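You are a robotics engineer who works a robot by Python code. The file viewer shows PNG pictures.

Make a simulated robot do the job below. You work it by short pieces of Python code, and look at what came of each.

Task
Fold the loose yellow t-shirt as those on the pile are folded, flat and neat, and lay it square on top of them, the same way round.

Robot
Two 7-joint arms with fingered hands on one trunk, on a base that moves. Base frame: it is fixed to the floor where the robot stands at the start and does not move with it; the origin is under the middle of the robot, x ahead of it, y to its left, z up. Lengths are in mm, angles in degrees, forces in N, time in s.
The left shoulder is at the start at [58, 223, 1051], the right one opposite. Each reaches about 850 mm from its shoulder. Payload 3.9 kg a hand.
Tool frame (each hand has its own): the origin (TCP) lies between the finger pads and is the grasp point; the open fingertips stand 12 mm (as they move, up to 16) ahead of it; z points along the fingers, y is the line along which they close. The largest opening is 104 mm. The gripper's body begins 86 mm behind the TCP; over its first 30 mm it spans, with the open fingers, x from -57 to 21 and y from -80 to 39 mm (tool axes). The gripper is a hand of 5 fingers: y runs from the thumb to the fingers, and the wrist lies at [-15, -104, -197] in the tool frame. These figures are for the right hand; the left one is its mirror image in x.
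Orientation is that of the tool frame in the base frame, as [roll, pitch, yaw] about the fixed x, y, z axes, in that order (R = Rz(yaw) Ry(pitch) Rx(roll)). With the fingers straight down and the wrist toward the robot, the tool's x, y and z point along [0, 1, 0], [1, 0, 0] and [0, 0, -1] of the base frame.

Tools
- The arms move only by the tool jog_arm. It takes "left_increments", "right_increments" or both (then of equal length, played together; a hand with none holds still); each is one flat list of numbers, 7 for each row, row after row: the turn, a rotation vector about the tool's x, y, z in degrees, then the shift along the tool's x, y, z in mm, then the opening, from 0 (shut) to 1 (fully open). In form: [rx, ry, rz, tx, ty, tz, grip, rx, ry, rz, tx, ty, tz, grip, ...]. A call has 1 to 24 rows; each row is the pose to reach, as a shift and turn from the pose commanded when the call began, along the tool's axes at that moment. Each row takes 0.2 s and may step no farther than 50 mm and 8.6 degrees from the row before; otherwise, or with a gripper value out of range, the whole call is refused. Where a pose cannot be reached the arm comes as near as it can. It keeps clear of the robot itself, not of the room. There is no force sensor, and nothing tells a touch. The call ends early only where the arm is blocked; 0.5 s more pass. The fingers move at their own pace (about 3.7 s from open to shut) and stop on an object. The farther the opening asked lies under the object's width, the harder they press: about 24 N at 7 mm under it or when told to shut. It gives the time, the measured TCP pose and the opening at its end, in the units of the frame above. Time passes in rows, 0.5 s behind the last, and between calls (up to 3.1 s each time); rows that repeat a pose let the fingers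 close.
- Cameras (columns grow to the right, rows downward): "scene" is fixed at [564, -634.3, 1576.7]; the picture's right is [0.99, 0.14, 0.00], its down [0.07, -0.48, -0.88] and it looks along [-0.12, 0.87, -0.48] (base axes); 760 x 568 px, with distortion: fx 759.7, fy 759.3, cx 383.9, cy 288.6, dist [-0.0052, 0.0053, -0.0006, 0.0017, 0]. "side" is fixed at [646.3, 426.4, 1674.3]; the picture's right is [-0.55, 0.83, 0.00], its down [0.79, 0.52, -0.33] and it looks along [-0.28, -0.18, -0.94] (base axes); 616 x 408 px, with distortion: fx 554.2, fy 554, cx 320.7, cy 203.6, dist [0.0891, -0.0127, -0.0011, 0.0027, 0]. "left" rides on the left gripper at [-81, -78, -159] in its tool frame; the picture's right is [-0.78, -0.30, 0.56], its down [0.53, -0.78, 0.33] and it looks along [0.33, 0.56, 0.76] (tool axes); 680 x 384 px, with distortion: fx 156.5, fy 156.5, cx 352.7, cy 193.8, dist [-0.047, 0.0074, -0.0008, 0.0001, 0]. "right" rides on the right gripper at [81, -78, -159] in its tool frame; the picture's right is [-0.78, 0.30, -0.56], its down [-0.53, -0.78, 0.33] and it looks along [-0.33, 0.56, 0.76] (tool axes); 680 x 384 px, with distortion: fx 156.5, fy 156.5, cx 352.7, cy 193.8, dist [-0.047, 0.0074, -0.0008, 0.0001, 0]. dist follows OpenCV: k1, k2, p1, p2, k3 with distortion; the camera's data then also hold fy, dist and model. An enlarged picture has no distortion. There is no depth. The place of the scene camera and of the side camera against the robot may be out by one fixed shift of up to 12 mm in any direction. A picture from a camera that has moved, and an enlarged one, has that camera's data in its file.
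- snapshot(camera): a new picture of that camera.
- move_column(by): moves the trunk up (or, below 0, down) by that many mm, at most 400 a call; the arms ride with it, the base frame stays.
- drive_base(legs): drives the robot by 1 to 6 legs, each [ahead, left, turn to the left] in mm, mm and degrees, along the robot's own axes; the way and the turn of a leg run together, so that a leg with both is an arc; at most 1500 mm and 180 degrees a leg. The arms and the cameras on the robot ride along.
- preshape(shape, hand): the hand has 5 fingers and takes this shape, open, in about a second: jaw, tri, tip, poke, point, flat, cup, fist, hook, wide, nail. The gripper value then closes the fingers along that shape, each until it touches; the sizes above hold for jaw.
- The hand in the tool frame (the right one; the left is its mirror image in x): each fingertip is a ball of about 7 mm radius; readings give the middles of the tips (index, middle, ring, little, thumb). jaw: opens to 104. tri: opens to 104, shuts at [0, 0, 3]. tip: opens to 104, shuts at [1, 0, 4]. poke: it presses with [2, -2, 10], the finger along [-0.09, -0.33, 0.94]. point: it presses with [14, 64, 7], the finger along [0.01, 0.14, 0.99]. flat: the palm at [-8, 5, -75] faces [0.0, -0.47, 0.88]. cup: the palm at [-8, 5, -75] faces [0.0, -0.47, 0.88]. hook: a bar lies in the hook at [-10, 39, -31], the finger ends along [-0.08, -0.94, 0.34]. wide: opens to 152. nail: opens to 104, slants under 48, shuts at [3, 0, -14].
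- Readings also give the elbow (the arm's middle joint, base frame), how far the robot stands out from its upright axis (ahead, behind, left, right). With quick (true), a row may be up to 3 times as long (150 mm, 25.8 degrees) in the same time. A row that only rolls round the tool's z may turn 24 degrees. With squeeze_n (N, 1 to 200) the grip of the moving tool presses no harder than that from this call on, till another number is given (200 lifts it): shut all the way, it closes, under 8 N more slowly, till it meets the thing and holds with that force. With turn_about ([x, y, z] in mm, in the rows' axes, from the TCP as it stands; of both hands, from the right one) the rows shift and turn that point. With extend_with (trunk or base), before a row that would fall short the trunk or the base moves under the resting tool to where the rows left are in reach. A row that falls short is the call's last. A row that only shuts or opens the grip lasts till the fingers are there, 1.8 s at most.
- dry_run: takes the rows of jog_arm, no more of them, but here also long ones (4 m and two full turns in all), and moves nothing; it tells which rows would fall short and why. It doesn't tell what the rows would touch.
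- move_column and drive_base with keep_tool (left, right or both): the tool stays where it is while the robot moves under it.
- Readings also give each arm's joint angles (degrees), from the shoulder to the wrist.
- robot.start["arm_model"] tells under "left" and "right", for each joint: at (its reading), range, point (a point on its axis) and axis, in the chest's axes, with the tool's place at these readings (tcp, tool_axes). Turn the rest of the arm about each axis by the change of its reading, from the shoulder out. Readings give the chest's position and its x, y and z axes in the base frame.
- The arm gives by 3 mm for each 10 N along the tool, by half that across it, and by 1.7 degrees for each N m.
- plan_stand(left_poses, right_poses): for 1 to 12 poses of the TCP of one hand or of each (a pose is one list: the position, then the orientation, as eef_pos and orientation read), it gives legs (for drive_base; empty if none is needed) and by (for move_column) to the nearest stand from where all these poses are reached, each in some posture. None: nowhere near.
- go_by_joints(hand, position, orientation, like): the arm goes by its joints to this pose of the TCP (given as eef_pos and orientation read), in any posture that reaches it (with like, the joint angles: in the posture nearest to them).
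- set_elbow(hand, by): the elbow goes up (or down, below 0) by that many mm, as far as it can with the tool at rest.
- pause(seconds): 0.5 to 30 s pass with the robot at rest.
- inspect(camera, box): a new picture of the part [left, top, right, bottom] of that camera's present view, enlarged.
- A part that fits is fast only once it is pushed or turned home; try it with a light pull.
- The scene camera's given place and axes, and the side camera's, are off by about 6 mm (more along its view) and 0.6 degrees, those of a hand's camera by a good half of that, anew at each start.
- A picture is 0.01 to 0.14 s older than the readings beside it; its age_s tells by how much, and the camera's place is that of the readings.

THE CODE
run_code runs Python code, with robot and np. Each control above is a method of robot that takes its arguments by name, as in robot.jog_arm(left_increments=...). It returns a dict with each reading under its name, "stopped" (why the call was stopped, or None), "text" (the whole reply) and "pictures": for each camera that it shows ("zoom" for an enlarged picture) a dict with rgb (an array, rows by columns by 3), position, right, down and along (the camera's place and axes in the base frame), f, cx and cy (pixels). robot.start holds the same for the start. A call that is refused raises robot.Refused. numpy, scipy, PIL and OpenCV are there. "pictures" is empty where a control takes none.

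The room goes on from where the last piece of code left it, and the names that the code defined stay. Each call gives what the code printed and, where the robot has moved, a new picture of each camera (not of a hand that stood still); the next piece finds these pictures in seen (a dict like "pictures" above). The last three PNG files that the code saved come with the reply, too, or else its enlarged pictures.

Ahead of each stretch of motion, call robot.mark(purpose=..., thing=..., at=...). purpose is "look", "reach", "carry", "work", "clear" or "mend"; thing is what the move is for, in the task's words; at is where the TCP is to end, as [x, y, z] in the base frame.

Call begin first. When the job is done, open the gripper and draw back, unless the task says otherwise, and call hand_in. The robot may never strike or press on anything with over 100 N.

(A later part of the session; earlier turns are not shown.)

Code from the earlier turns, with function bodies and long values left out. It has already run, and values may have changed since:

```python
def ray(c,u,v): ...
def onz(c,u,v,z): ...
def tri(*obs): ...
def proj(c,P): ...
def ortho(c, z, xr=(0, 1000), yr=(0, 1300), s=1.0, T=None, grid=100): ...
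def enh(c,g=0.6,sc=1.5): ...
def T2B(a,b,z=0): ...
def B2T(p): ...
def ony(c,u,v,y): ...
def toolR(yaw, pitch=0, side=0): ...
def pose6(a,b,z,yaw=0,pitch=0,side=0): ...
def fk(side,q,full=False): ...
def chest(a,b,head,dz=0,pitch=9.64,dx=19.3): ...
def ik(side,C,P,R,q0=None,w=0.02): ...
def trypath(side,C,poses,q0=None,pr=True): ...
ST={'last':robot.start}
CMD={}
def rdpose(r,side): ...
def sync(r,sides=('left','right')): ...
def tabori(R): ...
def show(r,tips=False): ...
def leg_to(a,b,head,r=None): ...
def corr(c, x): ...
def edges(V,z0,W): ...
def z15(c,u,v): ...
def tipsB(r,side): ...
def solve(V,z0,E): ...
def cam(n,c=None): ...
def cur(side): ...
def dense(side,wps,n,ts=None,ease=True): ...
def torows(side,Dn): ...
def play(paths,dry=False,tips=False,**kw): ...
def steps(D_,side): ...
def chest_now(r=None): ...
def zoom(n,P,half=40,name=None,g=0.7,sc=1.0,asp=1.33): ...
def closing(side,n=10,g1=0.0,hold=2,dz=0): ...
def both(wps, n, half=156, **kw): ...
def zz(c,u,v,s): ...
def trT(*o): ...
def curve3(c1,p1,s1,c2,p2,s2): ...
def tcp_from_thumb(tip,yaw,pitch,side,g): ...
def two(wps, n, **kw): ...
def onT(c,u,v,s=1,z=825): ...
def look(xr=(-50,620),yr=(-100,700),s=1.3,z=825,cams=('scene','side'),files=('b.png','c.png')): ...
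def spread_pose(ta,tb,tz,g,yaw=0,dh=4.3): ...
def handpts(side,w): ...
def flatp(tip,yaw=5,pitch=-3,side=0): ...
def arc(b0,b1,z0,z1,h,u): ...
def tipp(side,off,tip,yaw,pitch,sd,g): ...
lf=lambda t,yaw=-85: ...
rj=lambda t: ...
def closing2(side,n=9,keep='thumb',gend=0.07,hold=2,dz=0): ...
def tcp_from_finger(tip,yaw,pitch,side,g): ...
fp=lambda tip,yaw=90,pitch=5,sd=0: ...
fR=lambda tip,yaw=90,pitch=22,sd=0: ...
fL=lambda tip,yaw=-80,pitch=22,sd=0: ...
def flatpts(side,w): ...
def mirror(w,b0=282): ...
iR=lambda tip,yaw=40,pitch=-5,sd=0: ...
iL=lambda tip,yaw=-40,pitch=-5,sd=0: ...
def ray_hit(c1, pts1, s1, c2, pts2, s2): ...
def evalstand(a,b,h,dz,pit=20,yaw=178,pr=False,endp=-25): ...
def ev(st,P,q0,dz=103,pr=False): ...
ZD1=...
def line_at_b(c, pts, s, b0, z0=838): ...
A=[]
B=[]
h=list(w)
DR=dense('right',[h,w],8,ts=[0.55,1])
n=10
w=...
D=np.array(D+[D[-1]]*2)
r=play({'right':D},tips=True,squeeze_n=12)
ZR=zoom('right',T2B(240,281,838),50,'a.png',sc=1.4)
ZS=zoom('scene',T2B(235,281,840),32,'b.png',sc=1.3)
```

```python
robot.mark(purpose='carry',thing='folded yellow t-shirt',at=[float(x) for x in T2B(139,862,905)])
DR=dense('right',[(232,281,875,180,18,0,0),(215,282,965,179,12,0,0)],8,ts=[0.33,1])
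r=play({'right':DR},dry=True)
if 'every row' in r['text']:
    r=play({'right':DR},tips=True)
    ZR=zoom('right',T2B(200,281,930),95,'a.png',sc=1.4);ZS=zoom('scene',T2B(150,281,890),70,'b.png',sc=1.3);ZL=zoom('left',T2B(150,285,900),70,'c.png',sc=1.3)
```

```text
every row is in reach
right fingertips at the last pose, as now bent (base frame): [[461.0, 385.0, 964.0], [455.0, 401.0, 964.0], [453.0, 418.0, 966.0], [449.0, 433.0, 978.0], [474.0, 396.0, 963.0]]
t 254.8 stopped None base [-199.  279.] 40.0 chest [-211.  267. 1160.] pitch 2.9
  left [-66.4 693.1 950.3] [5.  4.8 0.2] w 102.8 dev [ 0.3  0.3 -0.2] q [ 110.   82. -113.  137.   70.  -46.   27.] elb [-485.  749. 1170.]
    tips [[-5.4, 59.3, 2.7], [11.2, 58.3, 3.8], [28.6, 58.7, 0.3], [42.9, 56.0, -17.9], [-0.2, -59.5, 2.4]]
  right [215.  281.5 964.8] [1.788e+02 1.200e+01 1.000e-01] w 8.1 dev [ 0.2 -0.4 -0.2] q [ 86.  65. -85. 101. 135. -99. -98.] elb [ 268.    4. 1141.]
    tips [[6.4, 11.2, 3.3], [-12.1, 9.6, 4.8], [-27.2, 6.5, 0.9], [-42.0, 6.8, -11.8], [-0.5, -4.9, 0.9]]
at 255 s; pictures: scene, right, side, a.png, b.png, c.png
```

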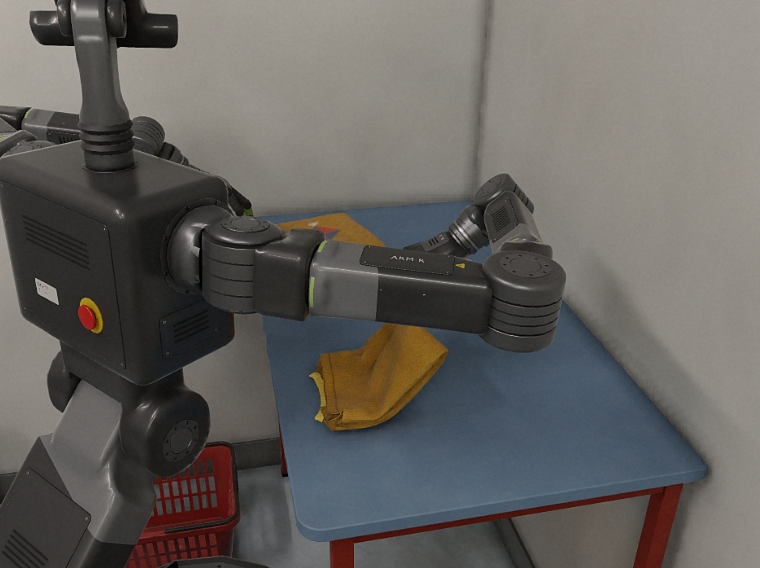

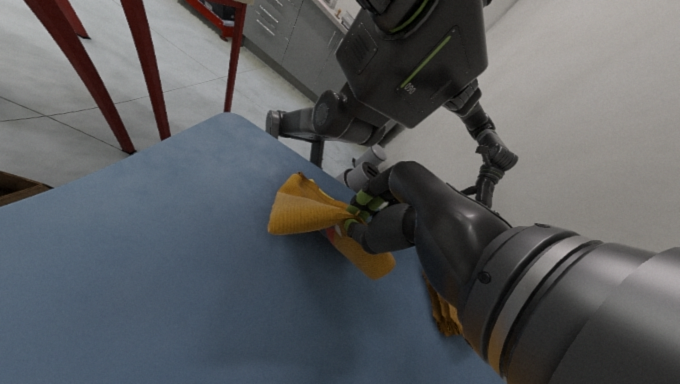

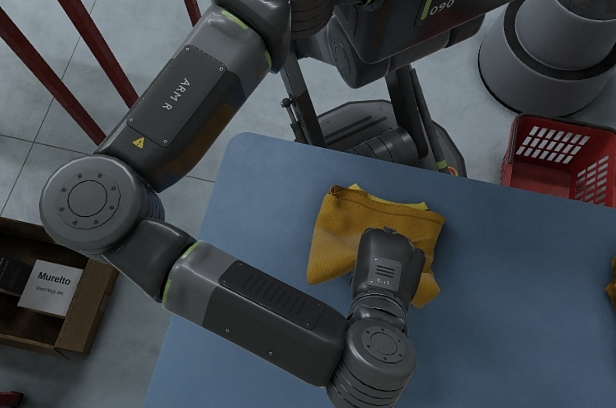

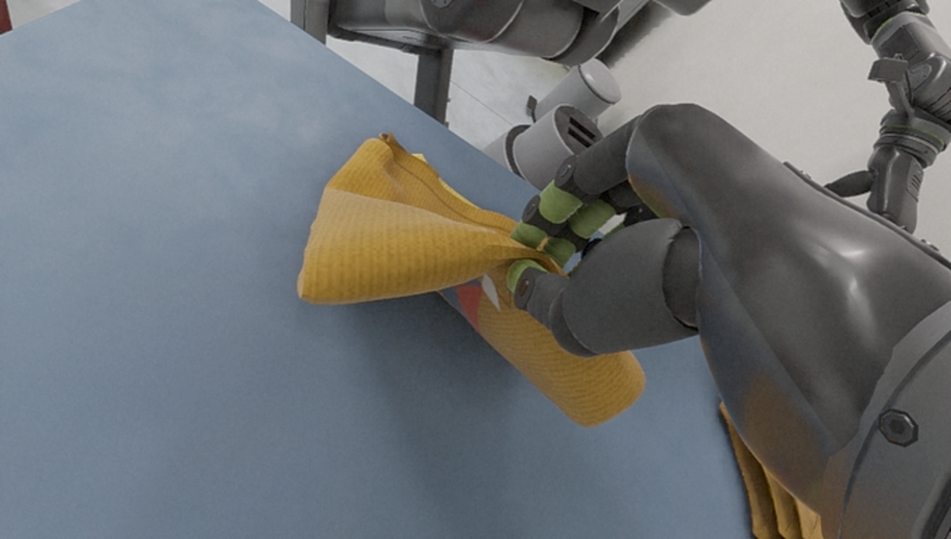

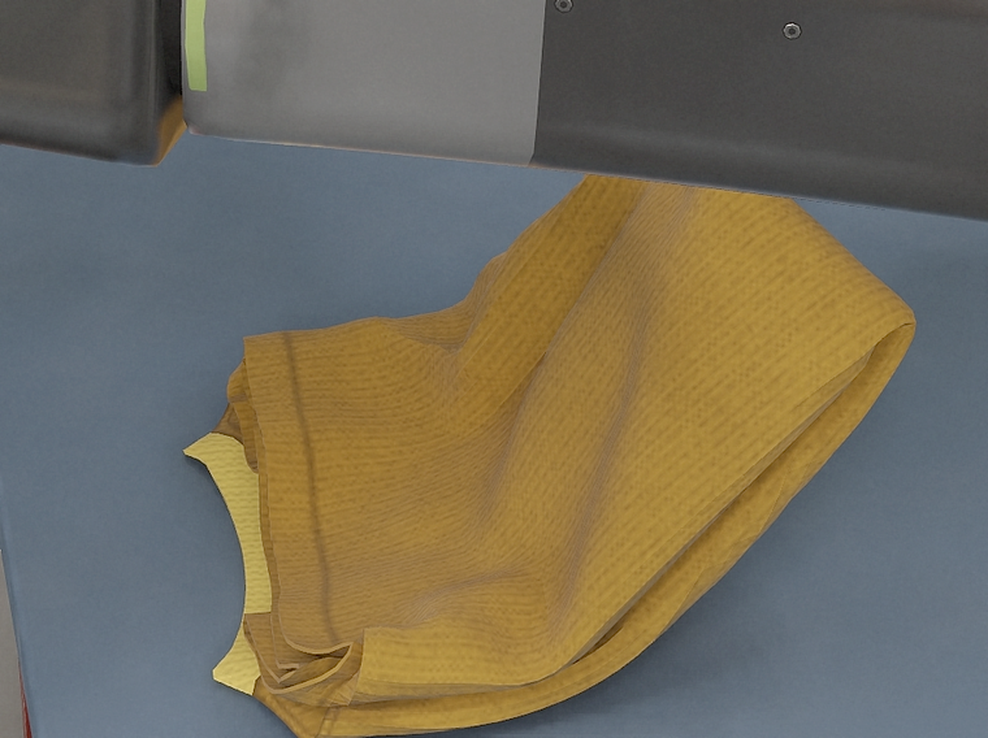

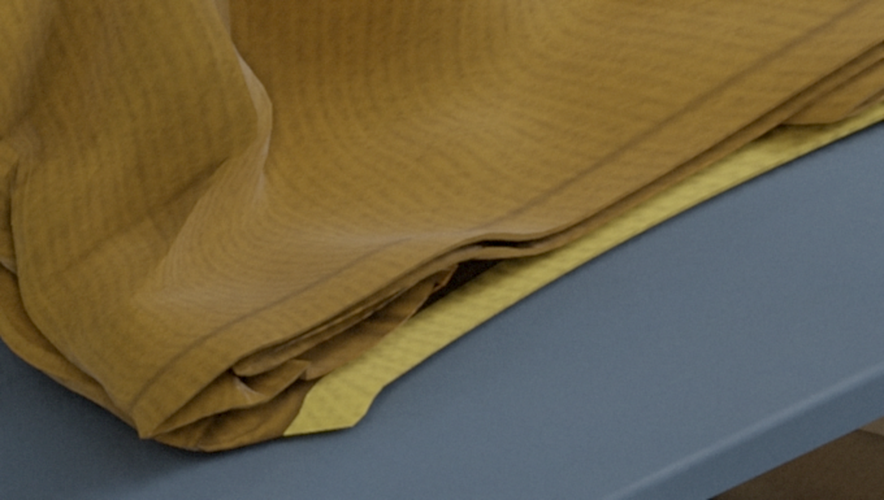

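```python
WR=[(195,280,1045,178,5,0,0),(192,272,1100,165,1,0,0),(200,255,1135,120,0,0,0),(208,243,1142,74,0,0,0)]
DR=dense('right',WR,24,ts=[4,8,16,24],ease=False)
# ease the last rows
print(steps(DR,'right'))
C=chest_now();q=trypath('right',C,[tuple(float(x) for x in np.round(w[:6])) for w in DR[3::4]],np.array(ST['last']['right_joint angles']))
r=play({'right':DR},dry=True)
```

```text
(np.float64(23.5), np.float64(6.2))
right (195.0, 280.0, 1045.0, 178.0, 5.0, 0.0) err 0 0 [  96.   65.  -80.  109.  138. -101.  -85.] elb [ 269.   -2. 1170.] wr [ 317.  291. 1232.]
right (192.0, 272.0, 1100.0, 165.0, 1.0, 0.0) err 0 0 [104.  69. -77. 111. 141. -99. -69.] elb [ 259.  -22. 1188.] wr [ 300.  259. 1295.]
right (195.0, 263.0, 1123.0, 144.0, 0.0, 0.0) err 0 0 [108.  75. -75. 115. 138. -94. -52.] elb [ 240.  -55. 1189.] wr [ 288.  214. 1320.]
right (200.0, 255.0, 1135.0, 120.0, 0.0, 0.0) err 0 0 [111.  82. -74. 120. 132. -87. -32.] elb [ 217.  -87. 1183.] wr [ 265.  172. 1332.]
right (204.0, 248.0, 1140.0, 97.0, 0.0, 0.0) err 0 0 [114.  87. -72. 126. 123. -84.  -9.] elb [ 199. -109. 1176.] wr [ 232.  146. 1337.]
right (208.0, 243.0, 1142.0, 74.0, 0.0, 0.0) err 0 0 [117.  89. -70. 132. 112. -86.  17.] elb [ 192. -116. 1174.] wr [ 194.  138. 1339.]
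every row is in reach
right fingertips at the last pose, as now bent (base frame): [[470.0, 366.0, 1138.0], [488.0, 367.0, 1137.0], [503.0, 364.0, 1140.0], [518.0, 366.0, 1153.0], [477.0, 351.0, 1140.0]]
at 255 s; pictures: scene, side
```

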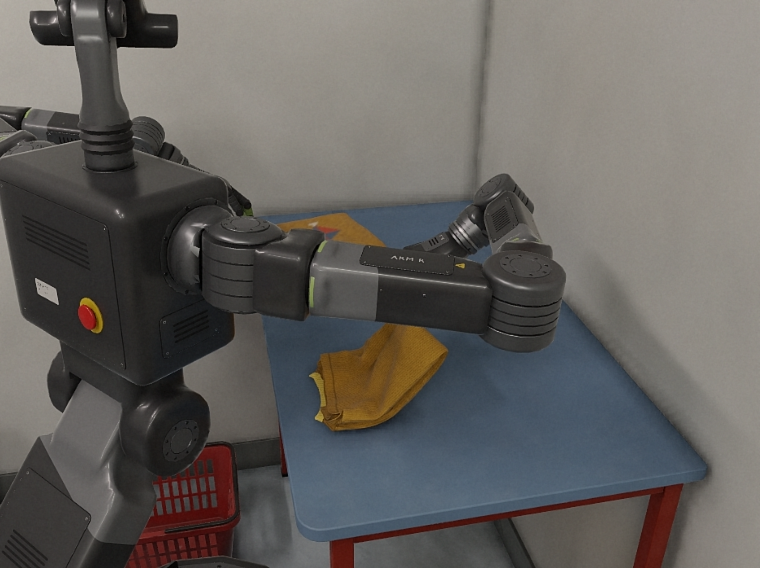

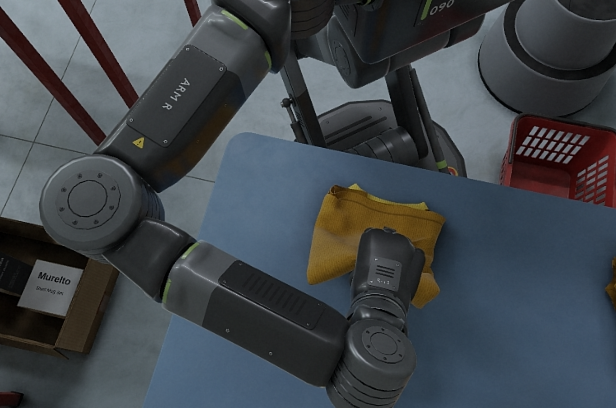

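```python
ZG1=zoom('right',CMD['right'][0],26,'a.png',sc=1.4)
```

```text
at 255 s; pictures: a.png
```

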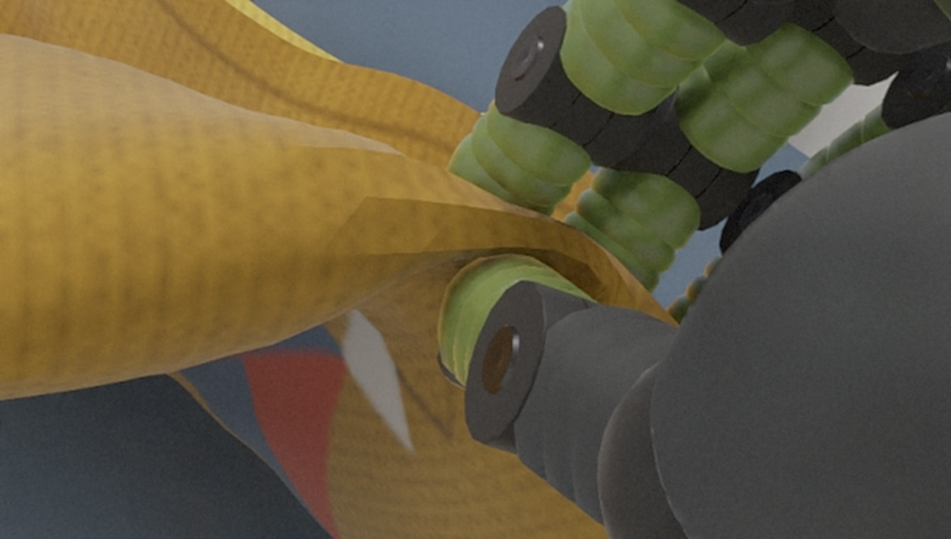

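```python
DR=dense('right',[(195,280,1040,178,5,0,0),(192,274,1100,170,1,0,0)],8,ts=[0.55,1])
r=play({'right':DR},tips=True)
ZG2=zoom('right',CMD['right'][0],26,'a.png',sc=1.4);ZS=zoom('scene',T2B(190,275,950),100,'b.png',sc=1.3);ZL=zoom('left',T2B(190,275,950),90,'c.png',sc=1.3)
```

```text
t 257.4 stopped None base [-199.  279.] 40.0 chest [-211.  267. 1159.] pitch 2.9
  left [-66.6 693.1 950.4] [5.  4.8 0.2] w 102.8 dev [ 0.1  0.2 -0.1] q [ 111.   82. -113.  137.   70.  -46.   27.] elb [-485.  749. 1169.]
    tips [[-5.4, 59.3, 2.7], [11.2, 58.3, 3.8], [28.6, 58.7, 0.3], [42.9, 56.0, -17.9], [-0.2, -59.5, 2.4]]
  right [ 192.2  274.4 1099.4] [1.698e+02 1.300e+00 1.000e-01] w 7.8 dev [ 0.   0.4 -0.6] q [ 103.   67.  -76.  110.  141. -102.  -73.] elb [ 262.  -10. 1188.]
    tips [[6.4, 11.2, 3.3], [-12.1, 9.6, 4.8], [-27.2, 6.5, 0.9], [-42.0, 6.8, -11.8], [-0.5, -4.9, 0.9]]
Traceback (most recent call last):
  File "code121", line 3, in <module>
    ZG2=zoom('right',CMD['right'][0],26,'a.png',sc=1.4);ZS=zoom('scene',T2B(190,275,950),100,'b.png',sc=1.3);ZL=zoom('left',T2B(190,275,950),90,'c.png',sc=1.3)
                                                                                                                ~~~~^^^^^^^^^^^^^^^^^^^^^^^^^^^^^^^^^^^^^^^^^^^
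  File "code18", line 6, in zoom
    z=robot.inspect(camera=n,box=[int(x) for x in box])['pictures']['zoom']
      ~~~~~~~~~~~~~^^^^^^^^^^^^^^^^^^^^^^^^^^^^^^^^^^^^
Refused: -26 is not a number from 0 to 384
at 258 s; pictures: scene, right, side, a.png, b.png
```

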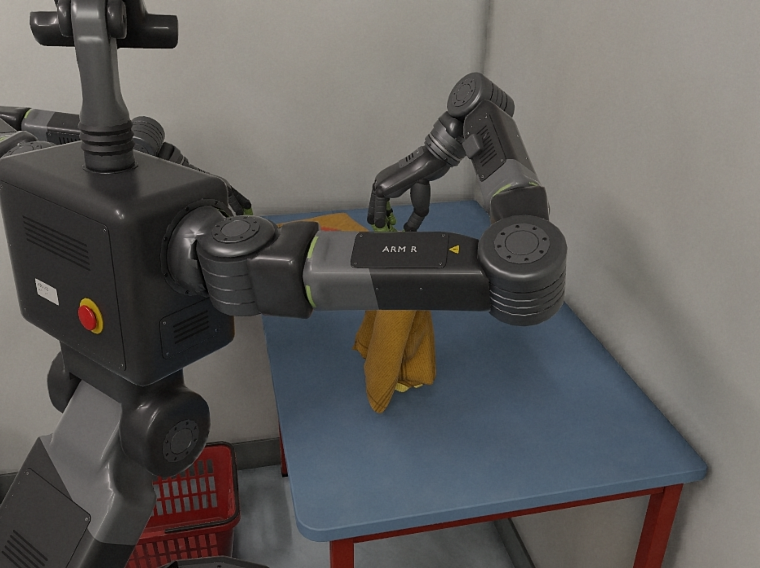

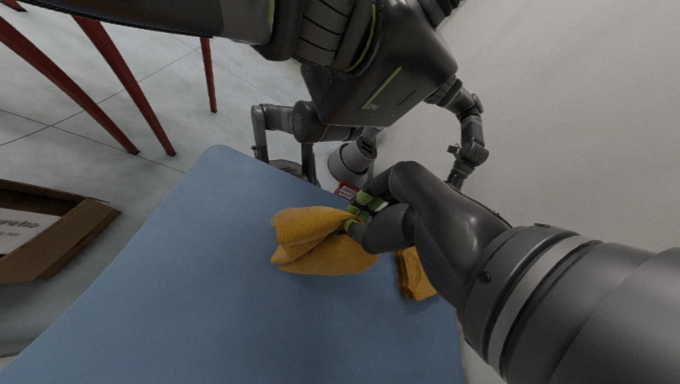

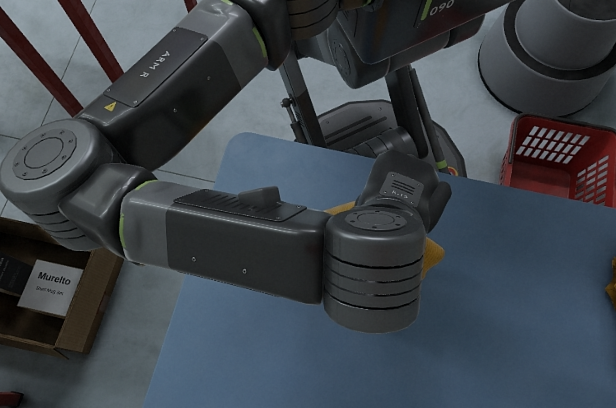

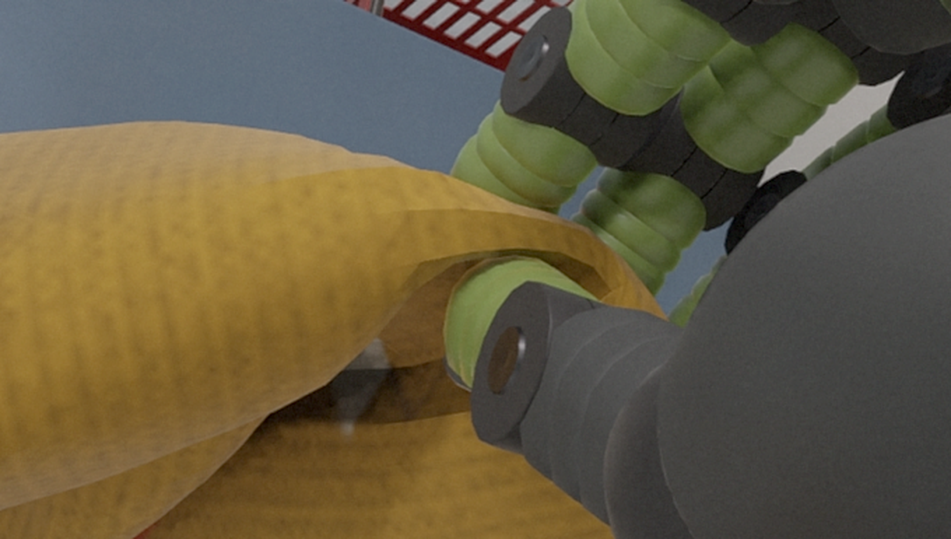

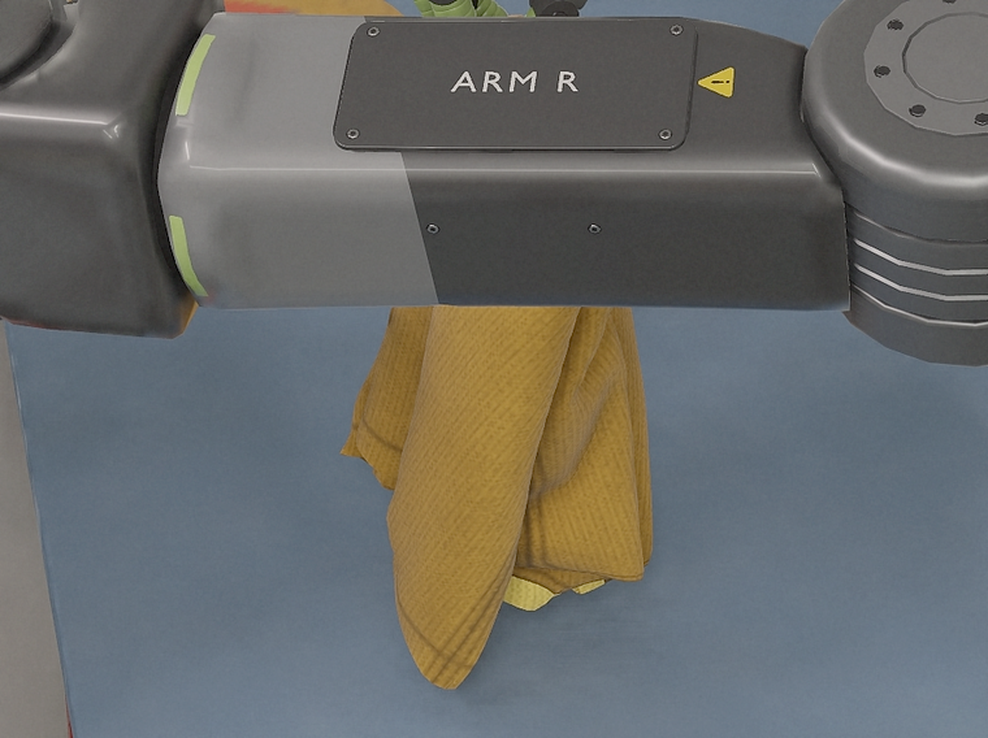

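```python
ZR=zoom('right',T2B(205,262,1020),70,'a.png',sc=1.5)
c=cam('left',robot.snapshot(camera='left')['pictures']['left']);print(proj(c,T2B(190,275,850)),proj(c,T2B(190,275,900)))
z=robot.inspect(camera='left',box=[400,0,680,150])['pictures']['zoom'];ZL=cam('left',z);enh(z,0.7,1.5).save('b.png')
ZS=zoom('scene',T2B(190,260,880),55,'c.png',sc=1.3)
```

```text
[[549.41294278   9.77776498]] [[565.22827407 -36.56317123]]
at 258 s; pictures: a.png, b.png, c.png
```

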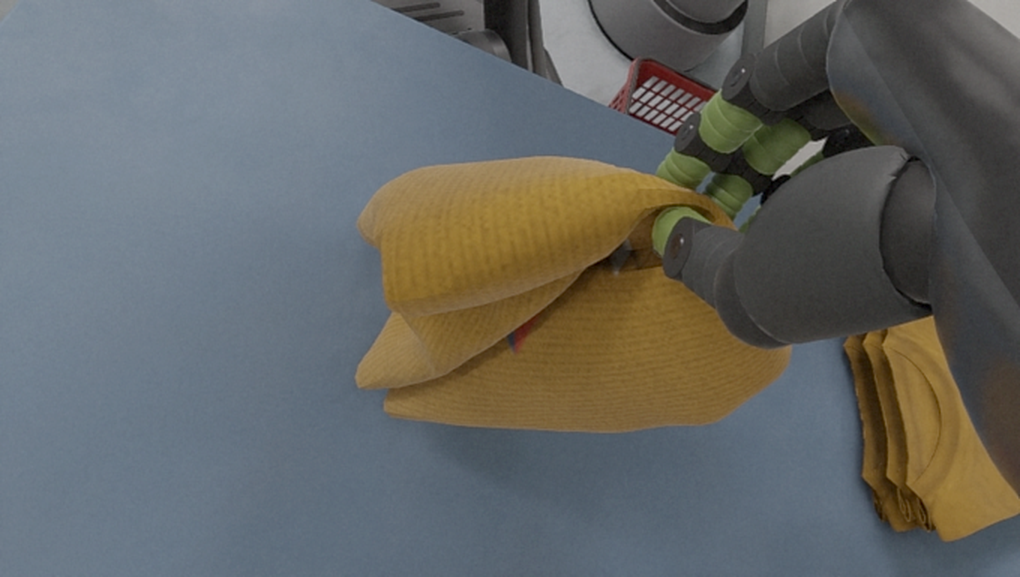

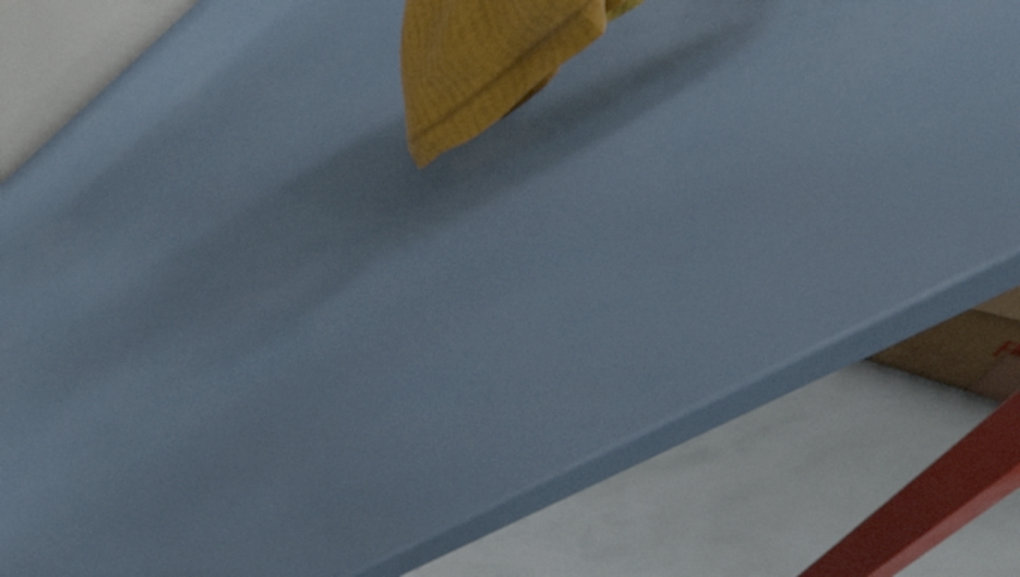

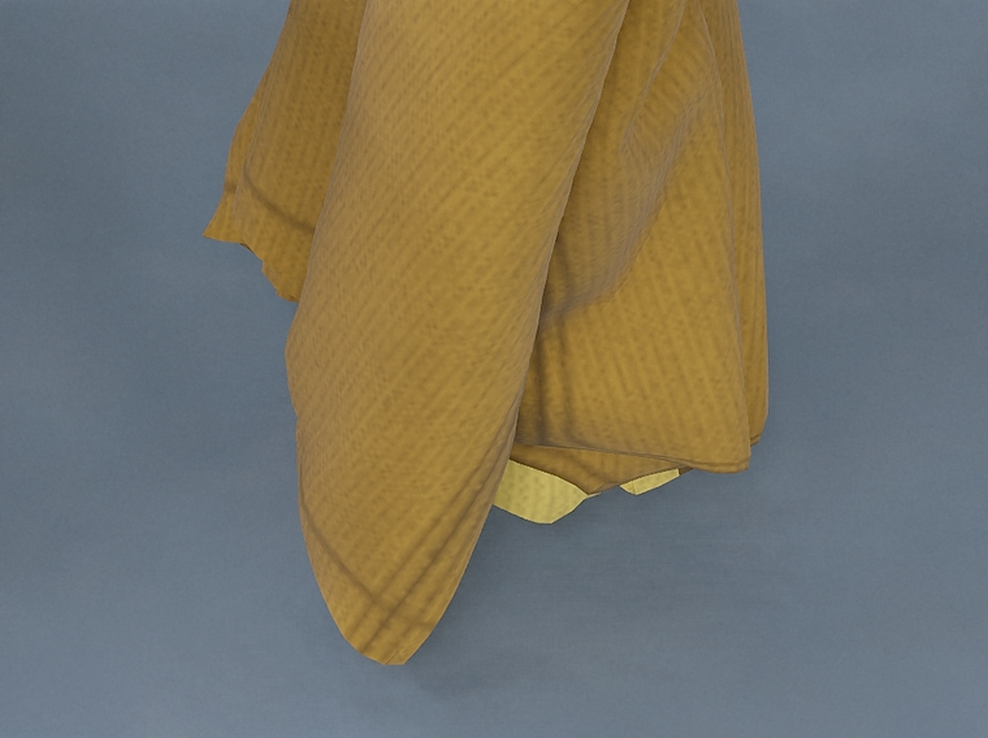

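```python
print('shoulder R',trT(zz(ZS,748,470,1.3),zz(ZR,357,380,1.5)))
print('shoulder L',trT(zz(ZS,765,437,1.3),zz(ZR,385,405,1.5)))
print('flap tip',trT(zz(ZS,395,662,1.3),zz(ZR,358,225,1.5)))
print('hem L',trT(zz(ZS,205,236,1.3),zz(ZL,422,165,1.5)))
ZD=zoom('side',T2B(200,330,1000),60,'a.png',sc=1.3)
def rayT(c,u,v,s,zs): return [onT(c,u,v,s,z).round().tolist() for z in zs]
print('fold R',rayT(ZR,400,312,1.5,[1000,1020,1040,1060]))
print('fold L',rayT(ZR,785,365,1.5,[1000,1020,1040,1060]))
print('fold L2',rayT(ZR,720,420,1.5,[1000,1020,1040,1060]))
print('side tip',rayT(cam('side',seen['side']),444,252,1,[1000,1020,1040,1060]))
print('collar',rayT(ZS,545,520,1.3,[830,840,850,860]))
```

```text
shoulder R (array([245. , 241.4, 857.7]), [2.2, 2.2])
shoulder L (array([254.4, 260.5, 852.6]), [2.5, 2.5])
flap tip (array([157.3, 214.7, 833.5]), [2.1, 2.1])
hem L (array([142.1, 360.8, 866.7]), [6.8, 6.8])
fold R [[224.0, 227.0, 1000.0], [226.0, 224.0, 1020.0], [229.0, 220.0, 1040.0], [232.0, 217.0, 1060.0]]
fold L [[205.0, 417.0, 1000.0], [209.0, 399.0, 1020.0], [213.0, 381.0, 1040.0], [217.0, 362.0, 1060.0]]
fold L2 [[237.0, 379.0, 1000.0], [238.0, 364.0, 1020.0], [240.0, 348.0, 1040.0], [242.0, 333.0, 1060.0]]
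side tip [[190.0, 365.0, 1000.0], [196.0, 362.0, 1020.0], [202.0, 359.0, 1040.0], [208.0, 355.0, 1060.0]]
collar [[204.0, 267.0, 830.0], [201.0, 254.0, 840.0], [197.0, 241.0, 850.0], [194.0, 228.0, 860.0]]
at 258 s; pictures: a.png
```

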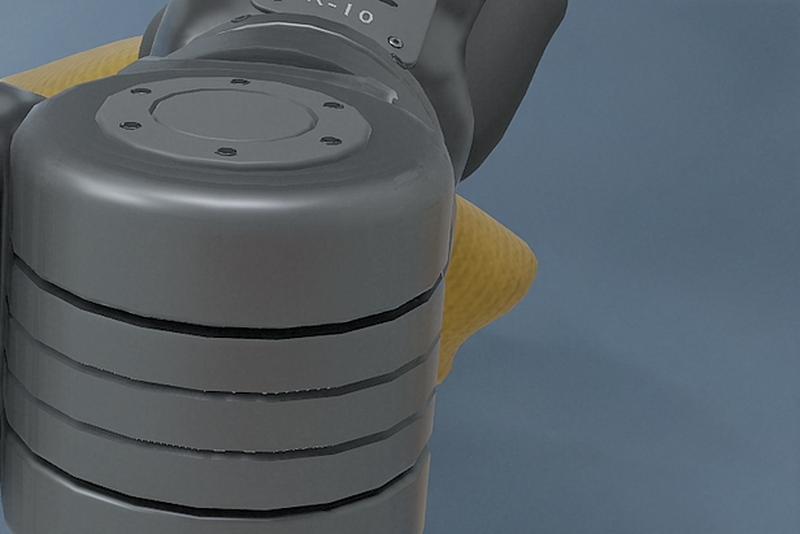

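```python
q0=ST['last']['right_joint angles']
P=[(80,285,1100,172,1,0),(-50,290,1085,178,0,0),(-55,290,980,180,0,0),(-40,290,900,180,0,0),(30,290,872,180,10,0),(120,290,850,180,18,0),(260,290,840,180,20,0)]
for st in [(-300,290,40),(-300,290,50),(-280,300,45)]:
    print(st,ev(st,P,q0,pr=True))
print(ST['last']['stands out'])
```

```text
(80, 285, 1100, 172, 1, 0) 0 0 [ 103.   67.  -76.  113.  142. -101.  -72.] elb [ 164.    3. 1188.] wr [ 189.  285. 1295.]
(-50, 290, 1085, 178, 0, 0) 0 0 [106.  60. -75. 135. 145. -84. -58.] elb [ 175.   35. 1202.] wr [  55.  301. 1282.]
(-55, 290, 980, 180, 0, 0) 0 0 [ 93.  62. -85. 141. 127. -76. -65.] elb [ 177.   31. 1159.] wr [  49.  305. 1177.]
(-40, 290, 900, 180, 0, 0) 0 0 [ 83.  63. -93. 137. 113. -71. -73.] elb [ 173.   24. 1127.] wr [  64.  305. 1097.]
(30, 290, 872, 180, 10, 0) 0 0 [ 77.  65. -93. 117. 124. -79. -96.] elb [ 166.    9. 1115.] wr [ 167.  305. 1048.]
(120, 290, 850, 180, 18, 0) 0 0 [  75.   60.  -92.   90.  132.  -94. -114.] elb [ 173.   37. 1099.] wr [ 280.  305. 1005.]
(260, 290, 840, 180, 20, 0) 0 0 [  81.   40. -106.   38.  137. -115. -142.] elb [ 188.  151. 1097.] wr [426. 305. 990.]
(-300, 290, 40) (0.0, 0, 6)
(80, 285, 1100, 172, 1, 0) 0 0 [ 105.   82.  -75.  120.  144. -102.  -69.] elb [ 176.    7. 1176.] wr [ 189.  285. 1295.]
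(-50, 290, 1085, 178, 0, 0) 0 0 [108.  74. -73. 141. 148. -84. -53.] elb [ 194.   48. 1192.] wr [  55.  301. 1282.]
(-55, 290, 980, 180, 0, 0) 11 3 [ 95.  75. -87. 144. 129. -76. -65.] elb [ 196.   48. 1161.] wr [  65.  321. 1173.]
(-40, 290, 900, 180, 0, 0) 1 0 [ 84.  77. -97. 144. 111. -68. -72.] elb [ 190.   33. 1140.] wr [  66.  307. 1096.]
(30, 290, 872, 180, 10, 0) 0 0 [ 79.  80. -98. 125. 124. -74. -98.] elb [ 181.   16. 1137.] wr [ 167.  305. 1048.]
(120, 290, 850, 180, 18, 0) 0 0 [  76.   75.  -98.   99.  134.  -88. -117.] elb [ 192.   41. 1125.] wr [ 280.  305. 1005.]
(260, 290, 840, 180, 20, 0) 0 0 [  76.   60.  -97.   54.  134. -110. -137.] elb [ 211.  124. 1103.] wr [426. 305. 990.]
(-300, 290, 50) (13.9, 0, 4)
(80, 285, 1100, 172, 1, 0) 0 0 [ 105.   76.  -75.  121.  145. -100.  -68.] elb [ 186.    4. 1182.] wr [ 189.  285. 1295.]
(-50, 290, 1085, 178, 0, 0) 0 0 [108.  67. -73. 142. 148. -81. -52.] elb [ 205.   51. 1202.] wr [  55.  301. 1282.]
(-55, 290, 980, 180, 0, 0) 12 3 [ 96.  67. -89. 144. 129. -73. -63.] elb [ 210.   57. 1165.] wr [  65.  323. 1173.]
(-40, 290, 900, 180, 0, 0) 2 1 [ 85.  70. -99. 144. 111. -67. -69.] elb [ 203.   40. 1137.] wr [  68.  308. 1096.]
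(30, 290, 872, 180, 10, 0) 0 0 [ 80.  74. -99. 126. 123. -74. -95.] elb [ 191.   15. 1131.] wr [ 167.  305. 1048.]
(120, 290, 850, 180, 18, 0) 0 0 [  77.   70.  -98.  100.  133.  -88. -115.] elb [ 200.   36. 1119.] wr [ 280.  305. 1005.]
(260, 290, 840, 180, 20, 0) 0 0 [  77.   55.  -97.   57.  134. -109. -134.] elb [ 218.  114. 1101.] wr [426. 305. 990.]
(-280, 300, 45) (15.2, 0, 4)
[450.0, 380.0, 610.0, 590.0]
at 258 s; pictures: none, as the robot has not moved
```

```python
robot.mark(purpose='mend',thing='yellow t-shirt that sagged open when hung from one hand',at=[float(x) for x in T2B(230,288,842)])
leg=leg_to(-298,290,40);print(leg)
r=robot.drive_base(legs=[leg]);sync(r,('left','right'));show(r,True)
ZG3=zoom('right',CMD['right'][0],26,'a.png',sc=1.4);ZS=zoom('scene',T2B(95,280,930),90,'b.png',sc=1.3);ZD=zoom('side',T2B(95,285,960),80,'c.png',sc=1.3)
```

```text
[-68.85683815392291, 72.70788698832716, 0.0]
t 260.1 stopped None base [-296.  288.] 40.3 chest [-312.  279. 1159.] pitch 2.9
  left [-167.   704.6  950.6] [5.  4.9 0.2] w 102.8 dev [0. 0. 0.] q [ 111.   82. -113.  137.   70.  -46.   27.] elb [-584.  761. 1169.]
    tips [[-5.4, 59.3, 2.7], [11.2, 58.3, 3.8], [28.6, 58.7, 0.3], [42.9, 56.0, -17.9], [-0.2, -59.5, 2.4]]
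  right [  91.9  286.1 1099.7] [1.699e+02 1.000e+00 1.000e-01] w 7.8 dev [0. 0. 0.] q [ 103.   67.  -76.  110.  141. -102.  -73.] elb [1.640e+02 1.000e+00 1.188e+03]
    tips [[6.4, 11.2, 3.3], [-10.6, 9.9, 4.5], [-27.2, 6.5, 0.9], [-42.0, 6.8, -11.8], [-0.5, -4.9, 0.9]]
at 261 s; pictures: scene, right, left, side, a.png, b.png, c.png
```

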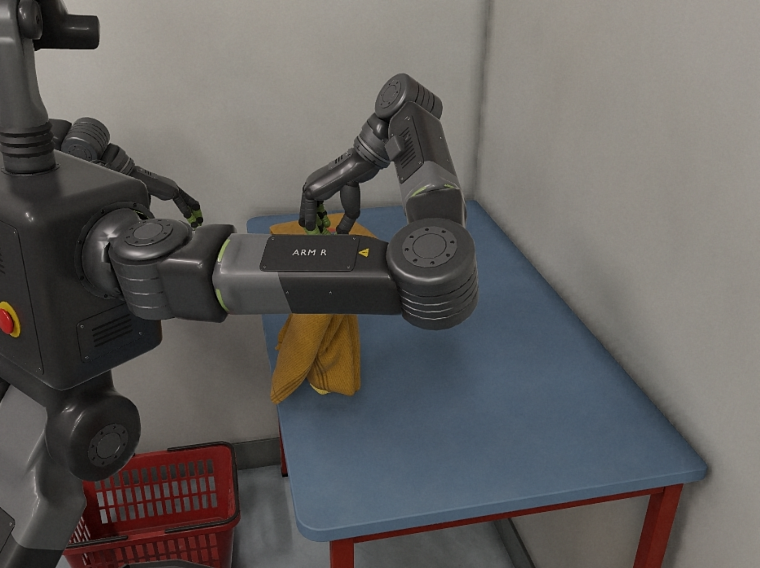

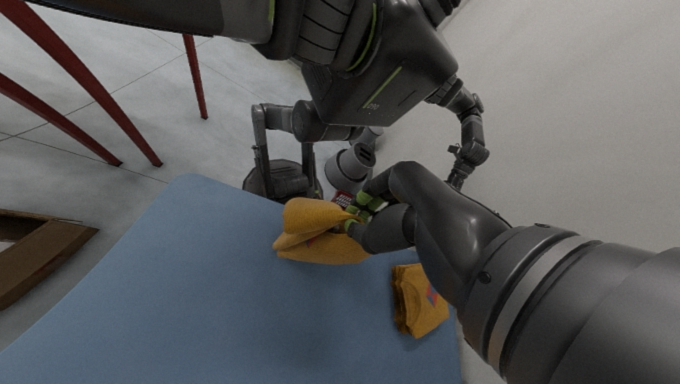

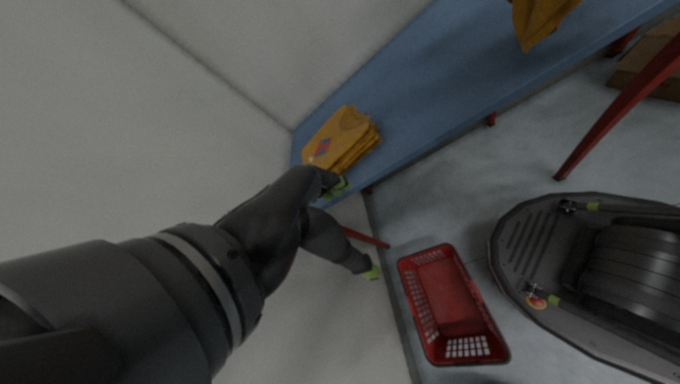

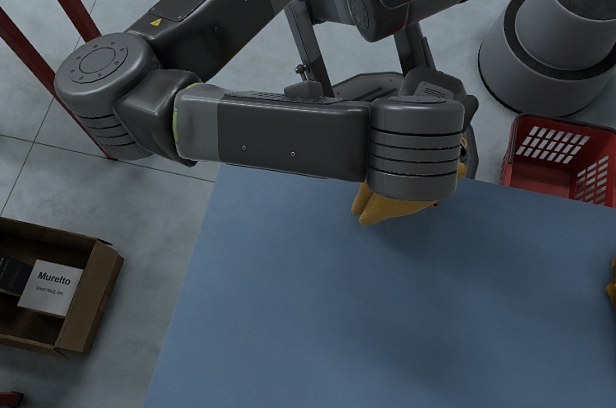

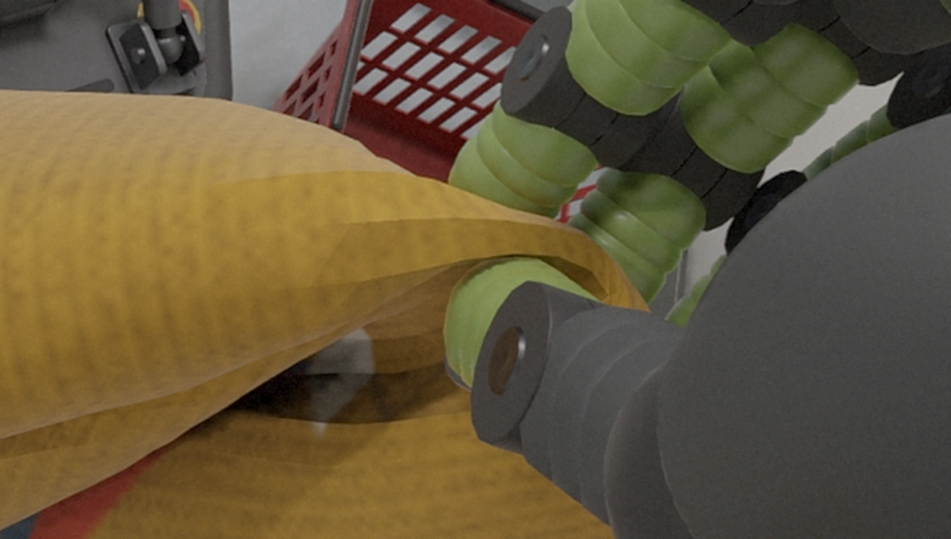

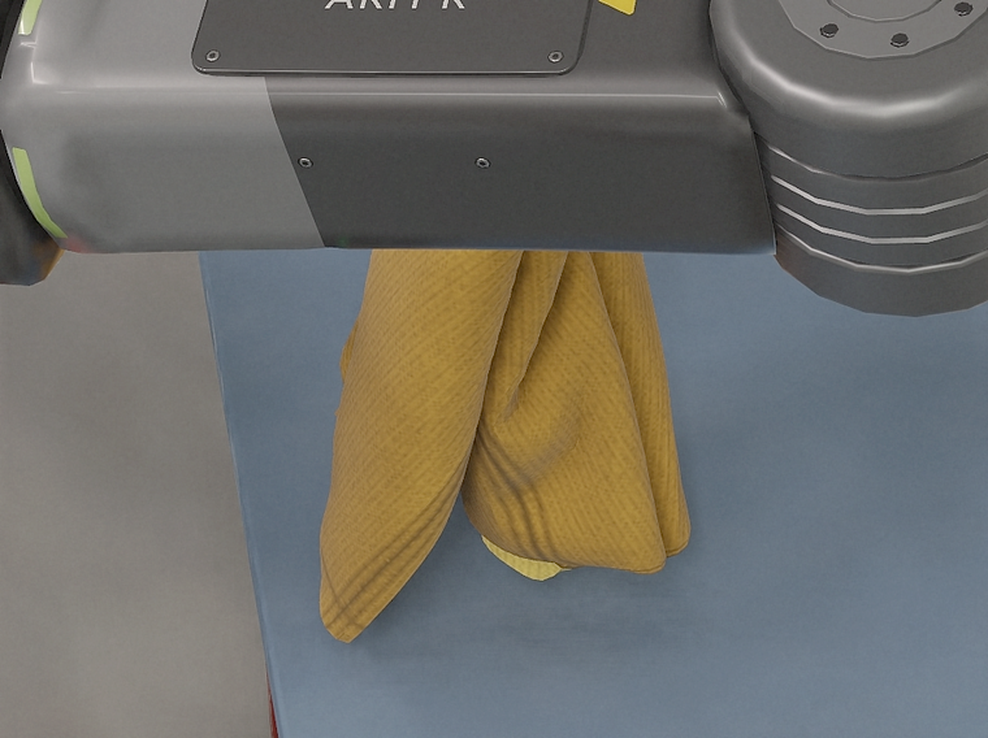

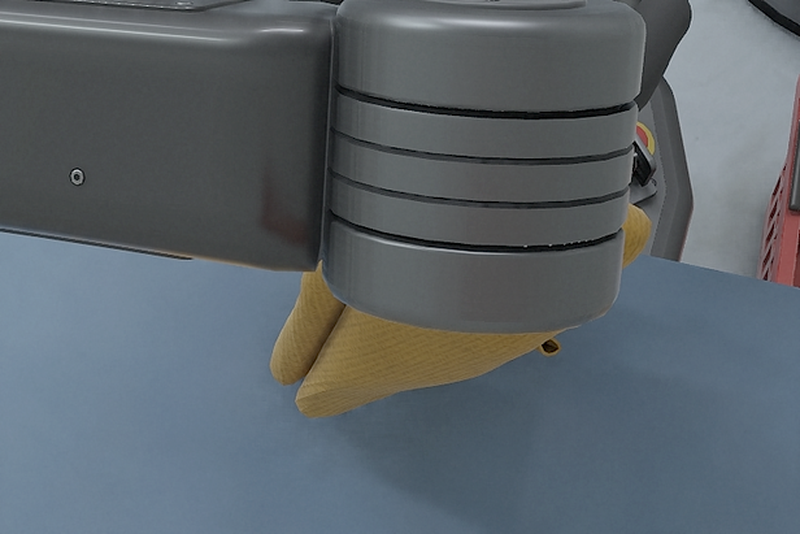

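```python
WR=[(10,288,1102,176,3,0,0),(-66,290,1085,179,5,0,0),(-70,290,1040,180,6,0,0),(-58,290,970,180,6,0,0),(-42,290,905,180,6,0,0)]
DR=dense('right',WR,22,ts=[5,11,14,18,22.5]);print(steps(DR,'right'))
r=play({'right':DR},dry=True)
if 'every row' in r['text']:
    r=play({'right':DR},tips=True)
    ZR=zoom('right',T2B(-30,285,840),80,'a.png',sc=1.4);ZS=zoom('scene',T2B(-40,280,790),90,'b.png',sc=1.3);ZL=zoom('left',T2B(-40,285,760),70,'c.png',sc=1.4)
```

```text
(np.float64(22.8), np.float64(1.2))
every row is in reach
right fingertips at the last pose, as now bent (base frame): [[219.0, 303.0, 903.0], [214.0, 319.0, 902.0], [212.0, 335.0, 905.0], [207.0, 349.0, 918.0], [232.0, 314.0, 903.0]]
t 269.0 stopped None base [-295.  288.] 40.2 chest [-310.  278. 1160.] pitch 2.9
  left [-165.5  704.4  950.4] [5.  4.8 0.2] w 102.8 dev [ 1.5  0.3 -0.2] q [ 110.   82. -113.  137.   70.  -45.   27.] elb [-584.  761. 1170.]
    tips [[-5.4, 59.3, 2.7], [11.2, 58.3, 3.8], [28.6, 58.7, 0.3], [42.9, 56.0, -17.9], [-0.2, -59.5, 2.4]]
  right [-41.  290.4 904.8] [179.9   6.1   0. ] w 7.8 dev [ 0.8  0.8 -0.2] q [ 79.  64. -90. 133. 119. -73. -79.] elb [ 168.   15. 1121.]
    tips [[4.7, 10.6, 2.7], [-11.8, 10.1, 4.0], [-27.2, 6.5, 0.9], [-42.0, 6.8, -11.8], [-0.5, -4.9, 0.9]]
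at 270 s; pictures: scene, right, side, a.png, b.png, c.png
```

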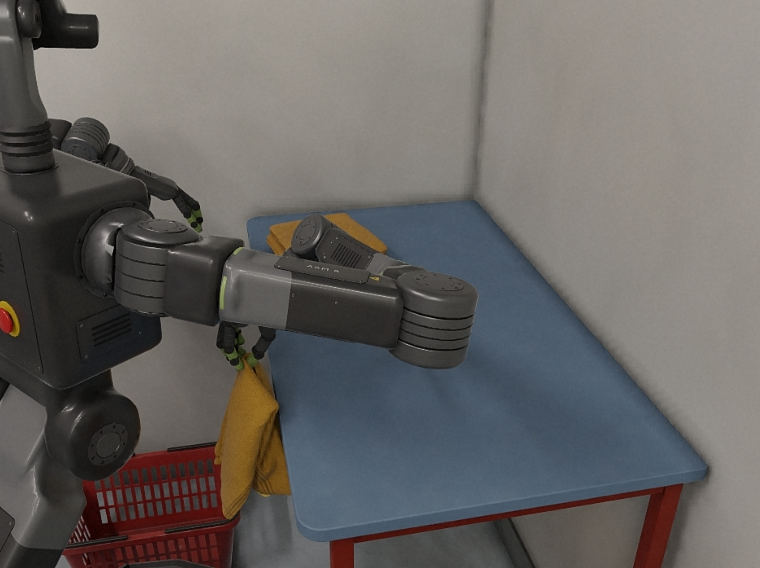

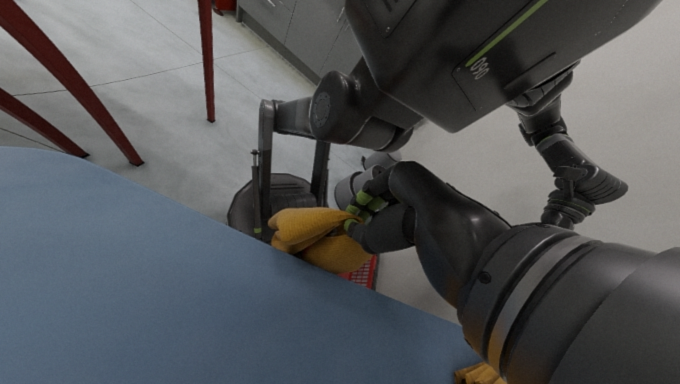

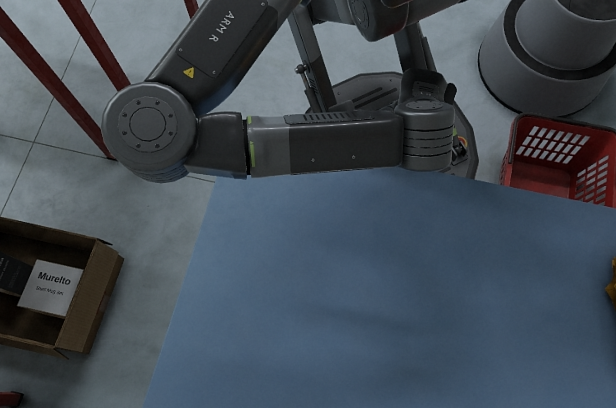

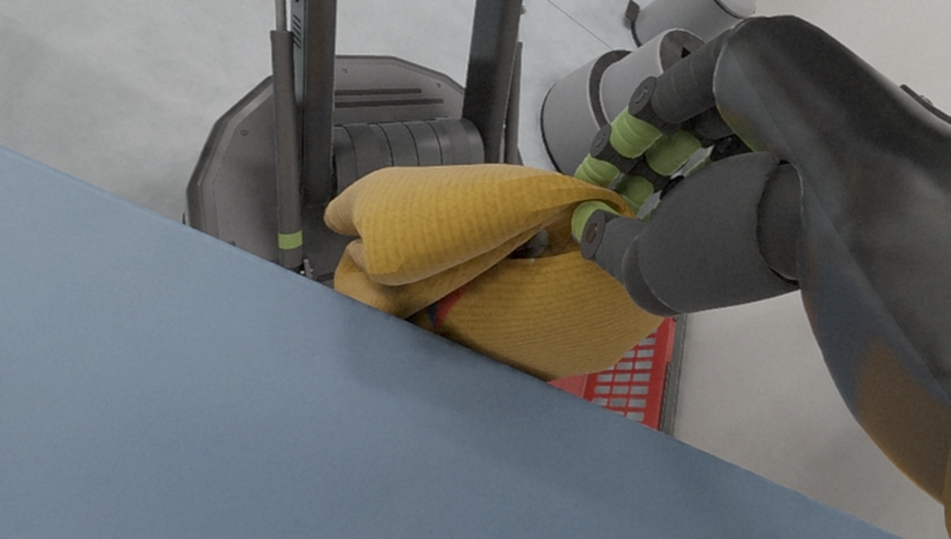

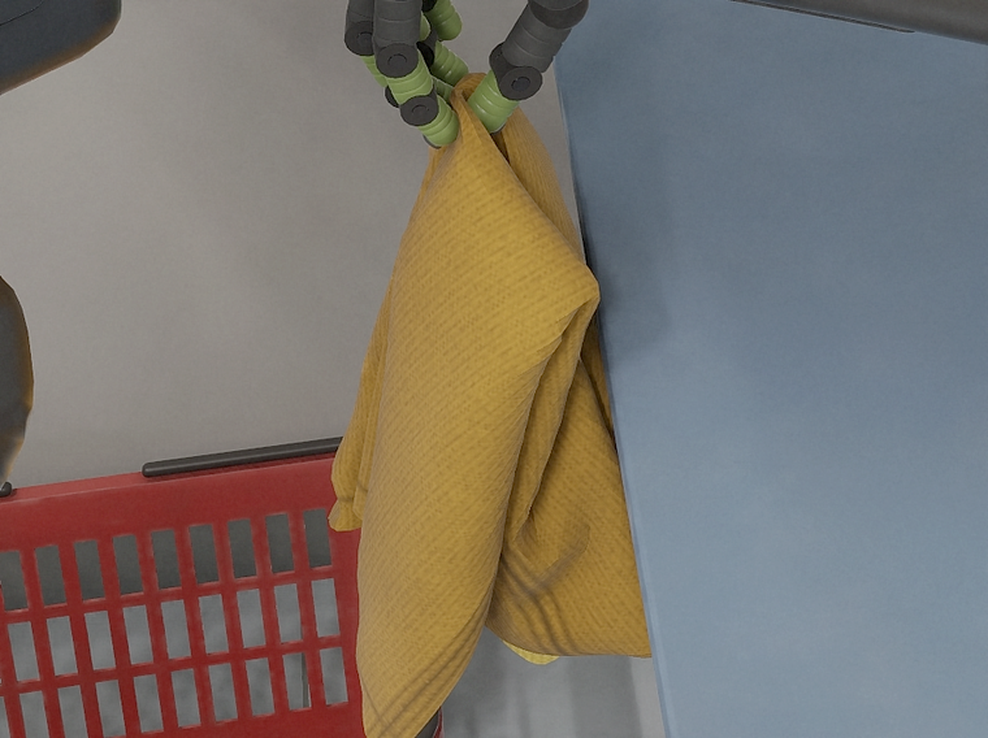

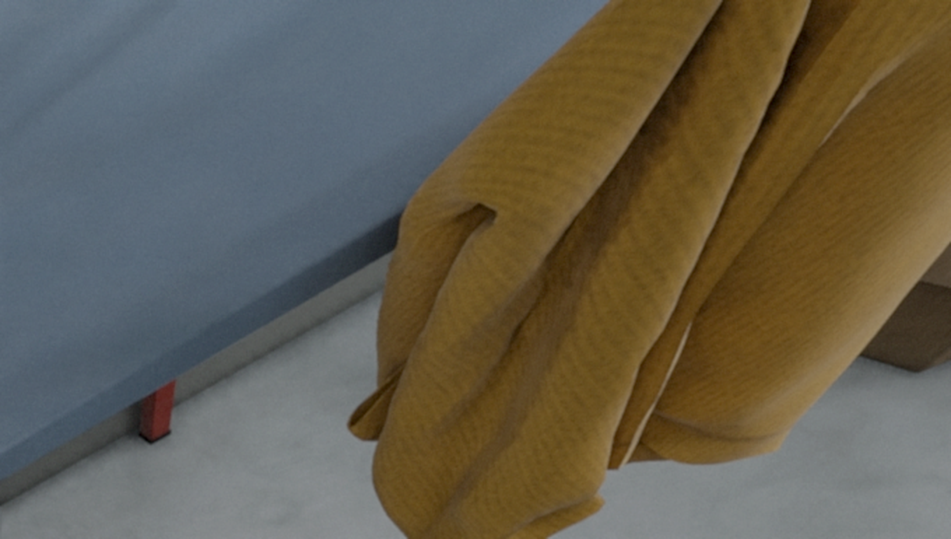

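```python
WR=[(-5,290,902,180,8,0,0),(35,290,878,180,13,0,0),(75,290,850,180,18,0,0)]
DR=dense('right',WR,11);print(steps(DR,'right'))
r=play({'right':DR},tips=True)
ZR=zoom('right',T2B(30,285,840),80,'a.png',sc=1.4);ZS=zoom('scene',T2B(10,280,800),80,'b.png',sc=1.3);ZL=zoom('left',T2B(0,285,790),70,'c.png',sc=1.4)
```

```text
(np.float64(15.8), np.float64(1.8))
t 273.1 stopped None base [-296.  288.] 40.2 chest [-310.  279. 1158.] pitch 3.0
  left [-165.3  704.5  950.3] [5.  4.8 0.2] w 102.8 dev [ 1.6  0.5 -0.3] q [ 111.   82. -113.  137.   70.  -46.   27.] elb [-584.  761. 1168.]
    tips [[-5.4, 59.3, 2.7], [11.2, 58.3, 3.8], [28.6, 58.7, 0.3], [42.9, 56.0, -17.9], [-0.2, -59.5, 2.4]]
  right [ 75.9 289.9 849.4] [179.8  18.1   0. ] w 7.8 dev [ 0.9  0.2 -0.6] q [  73.   62.  -92.  100.  131.  -88. -110.] elb [ 169.   23. 1099.]
    tips [[4.7, 10.6, 2.7], [-11.8, 10.1, 4.0], [-27.2, 6.5, 0.9], [-42.0, 6.8, -11.8], [-0.5, -4.9, 0.9]]
at 274 s; pictures: scene, right, side, a.png, b.png, c.png
```

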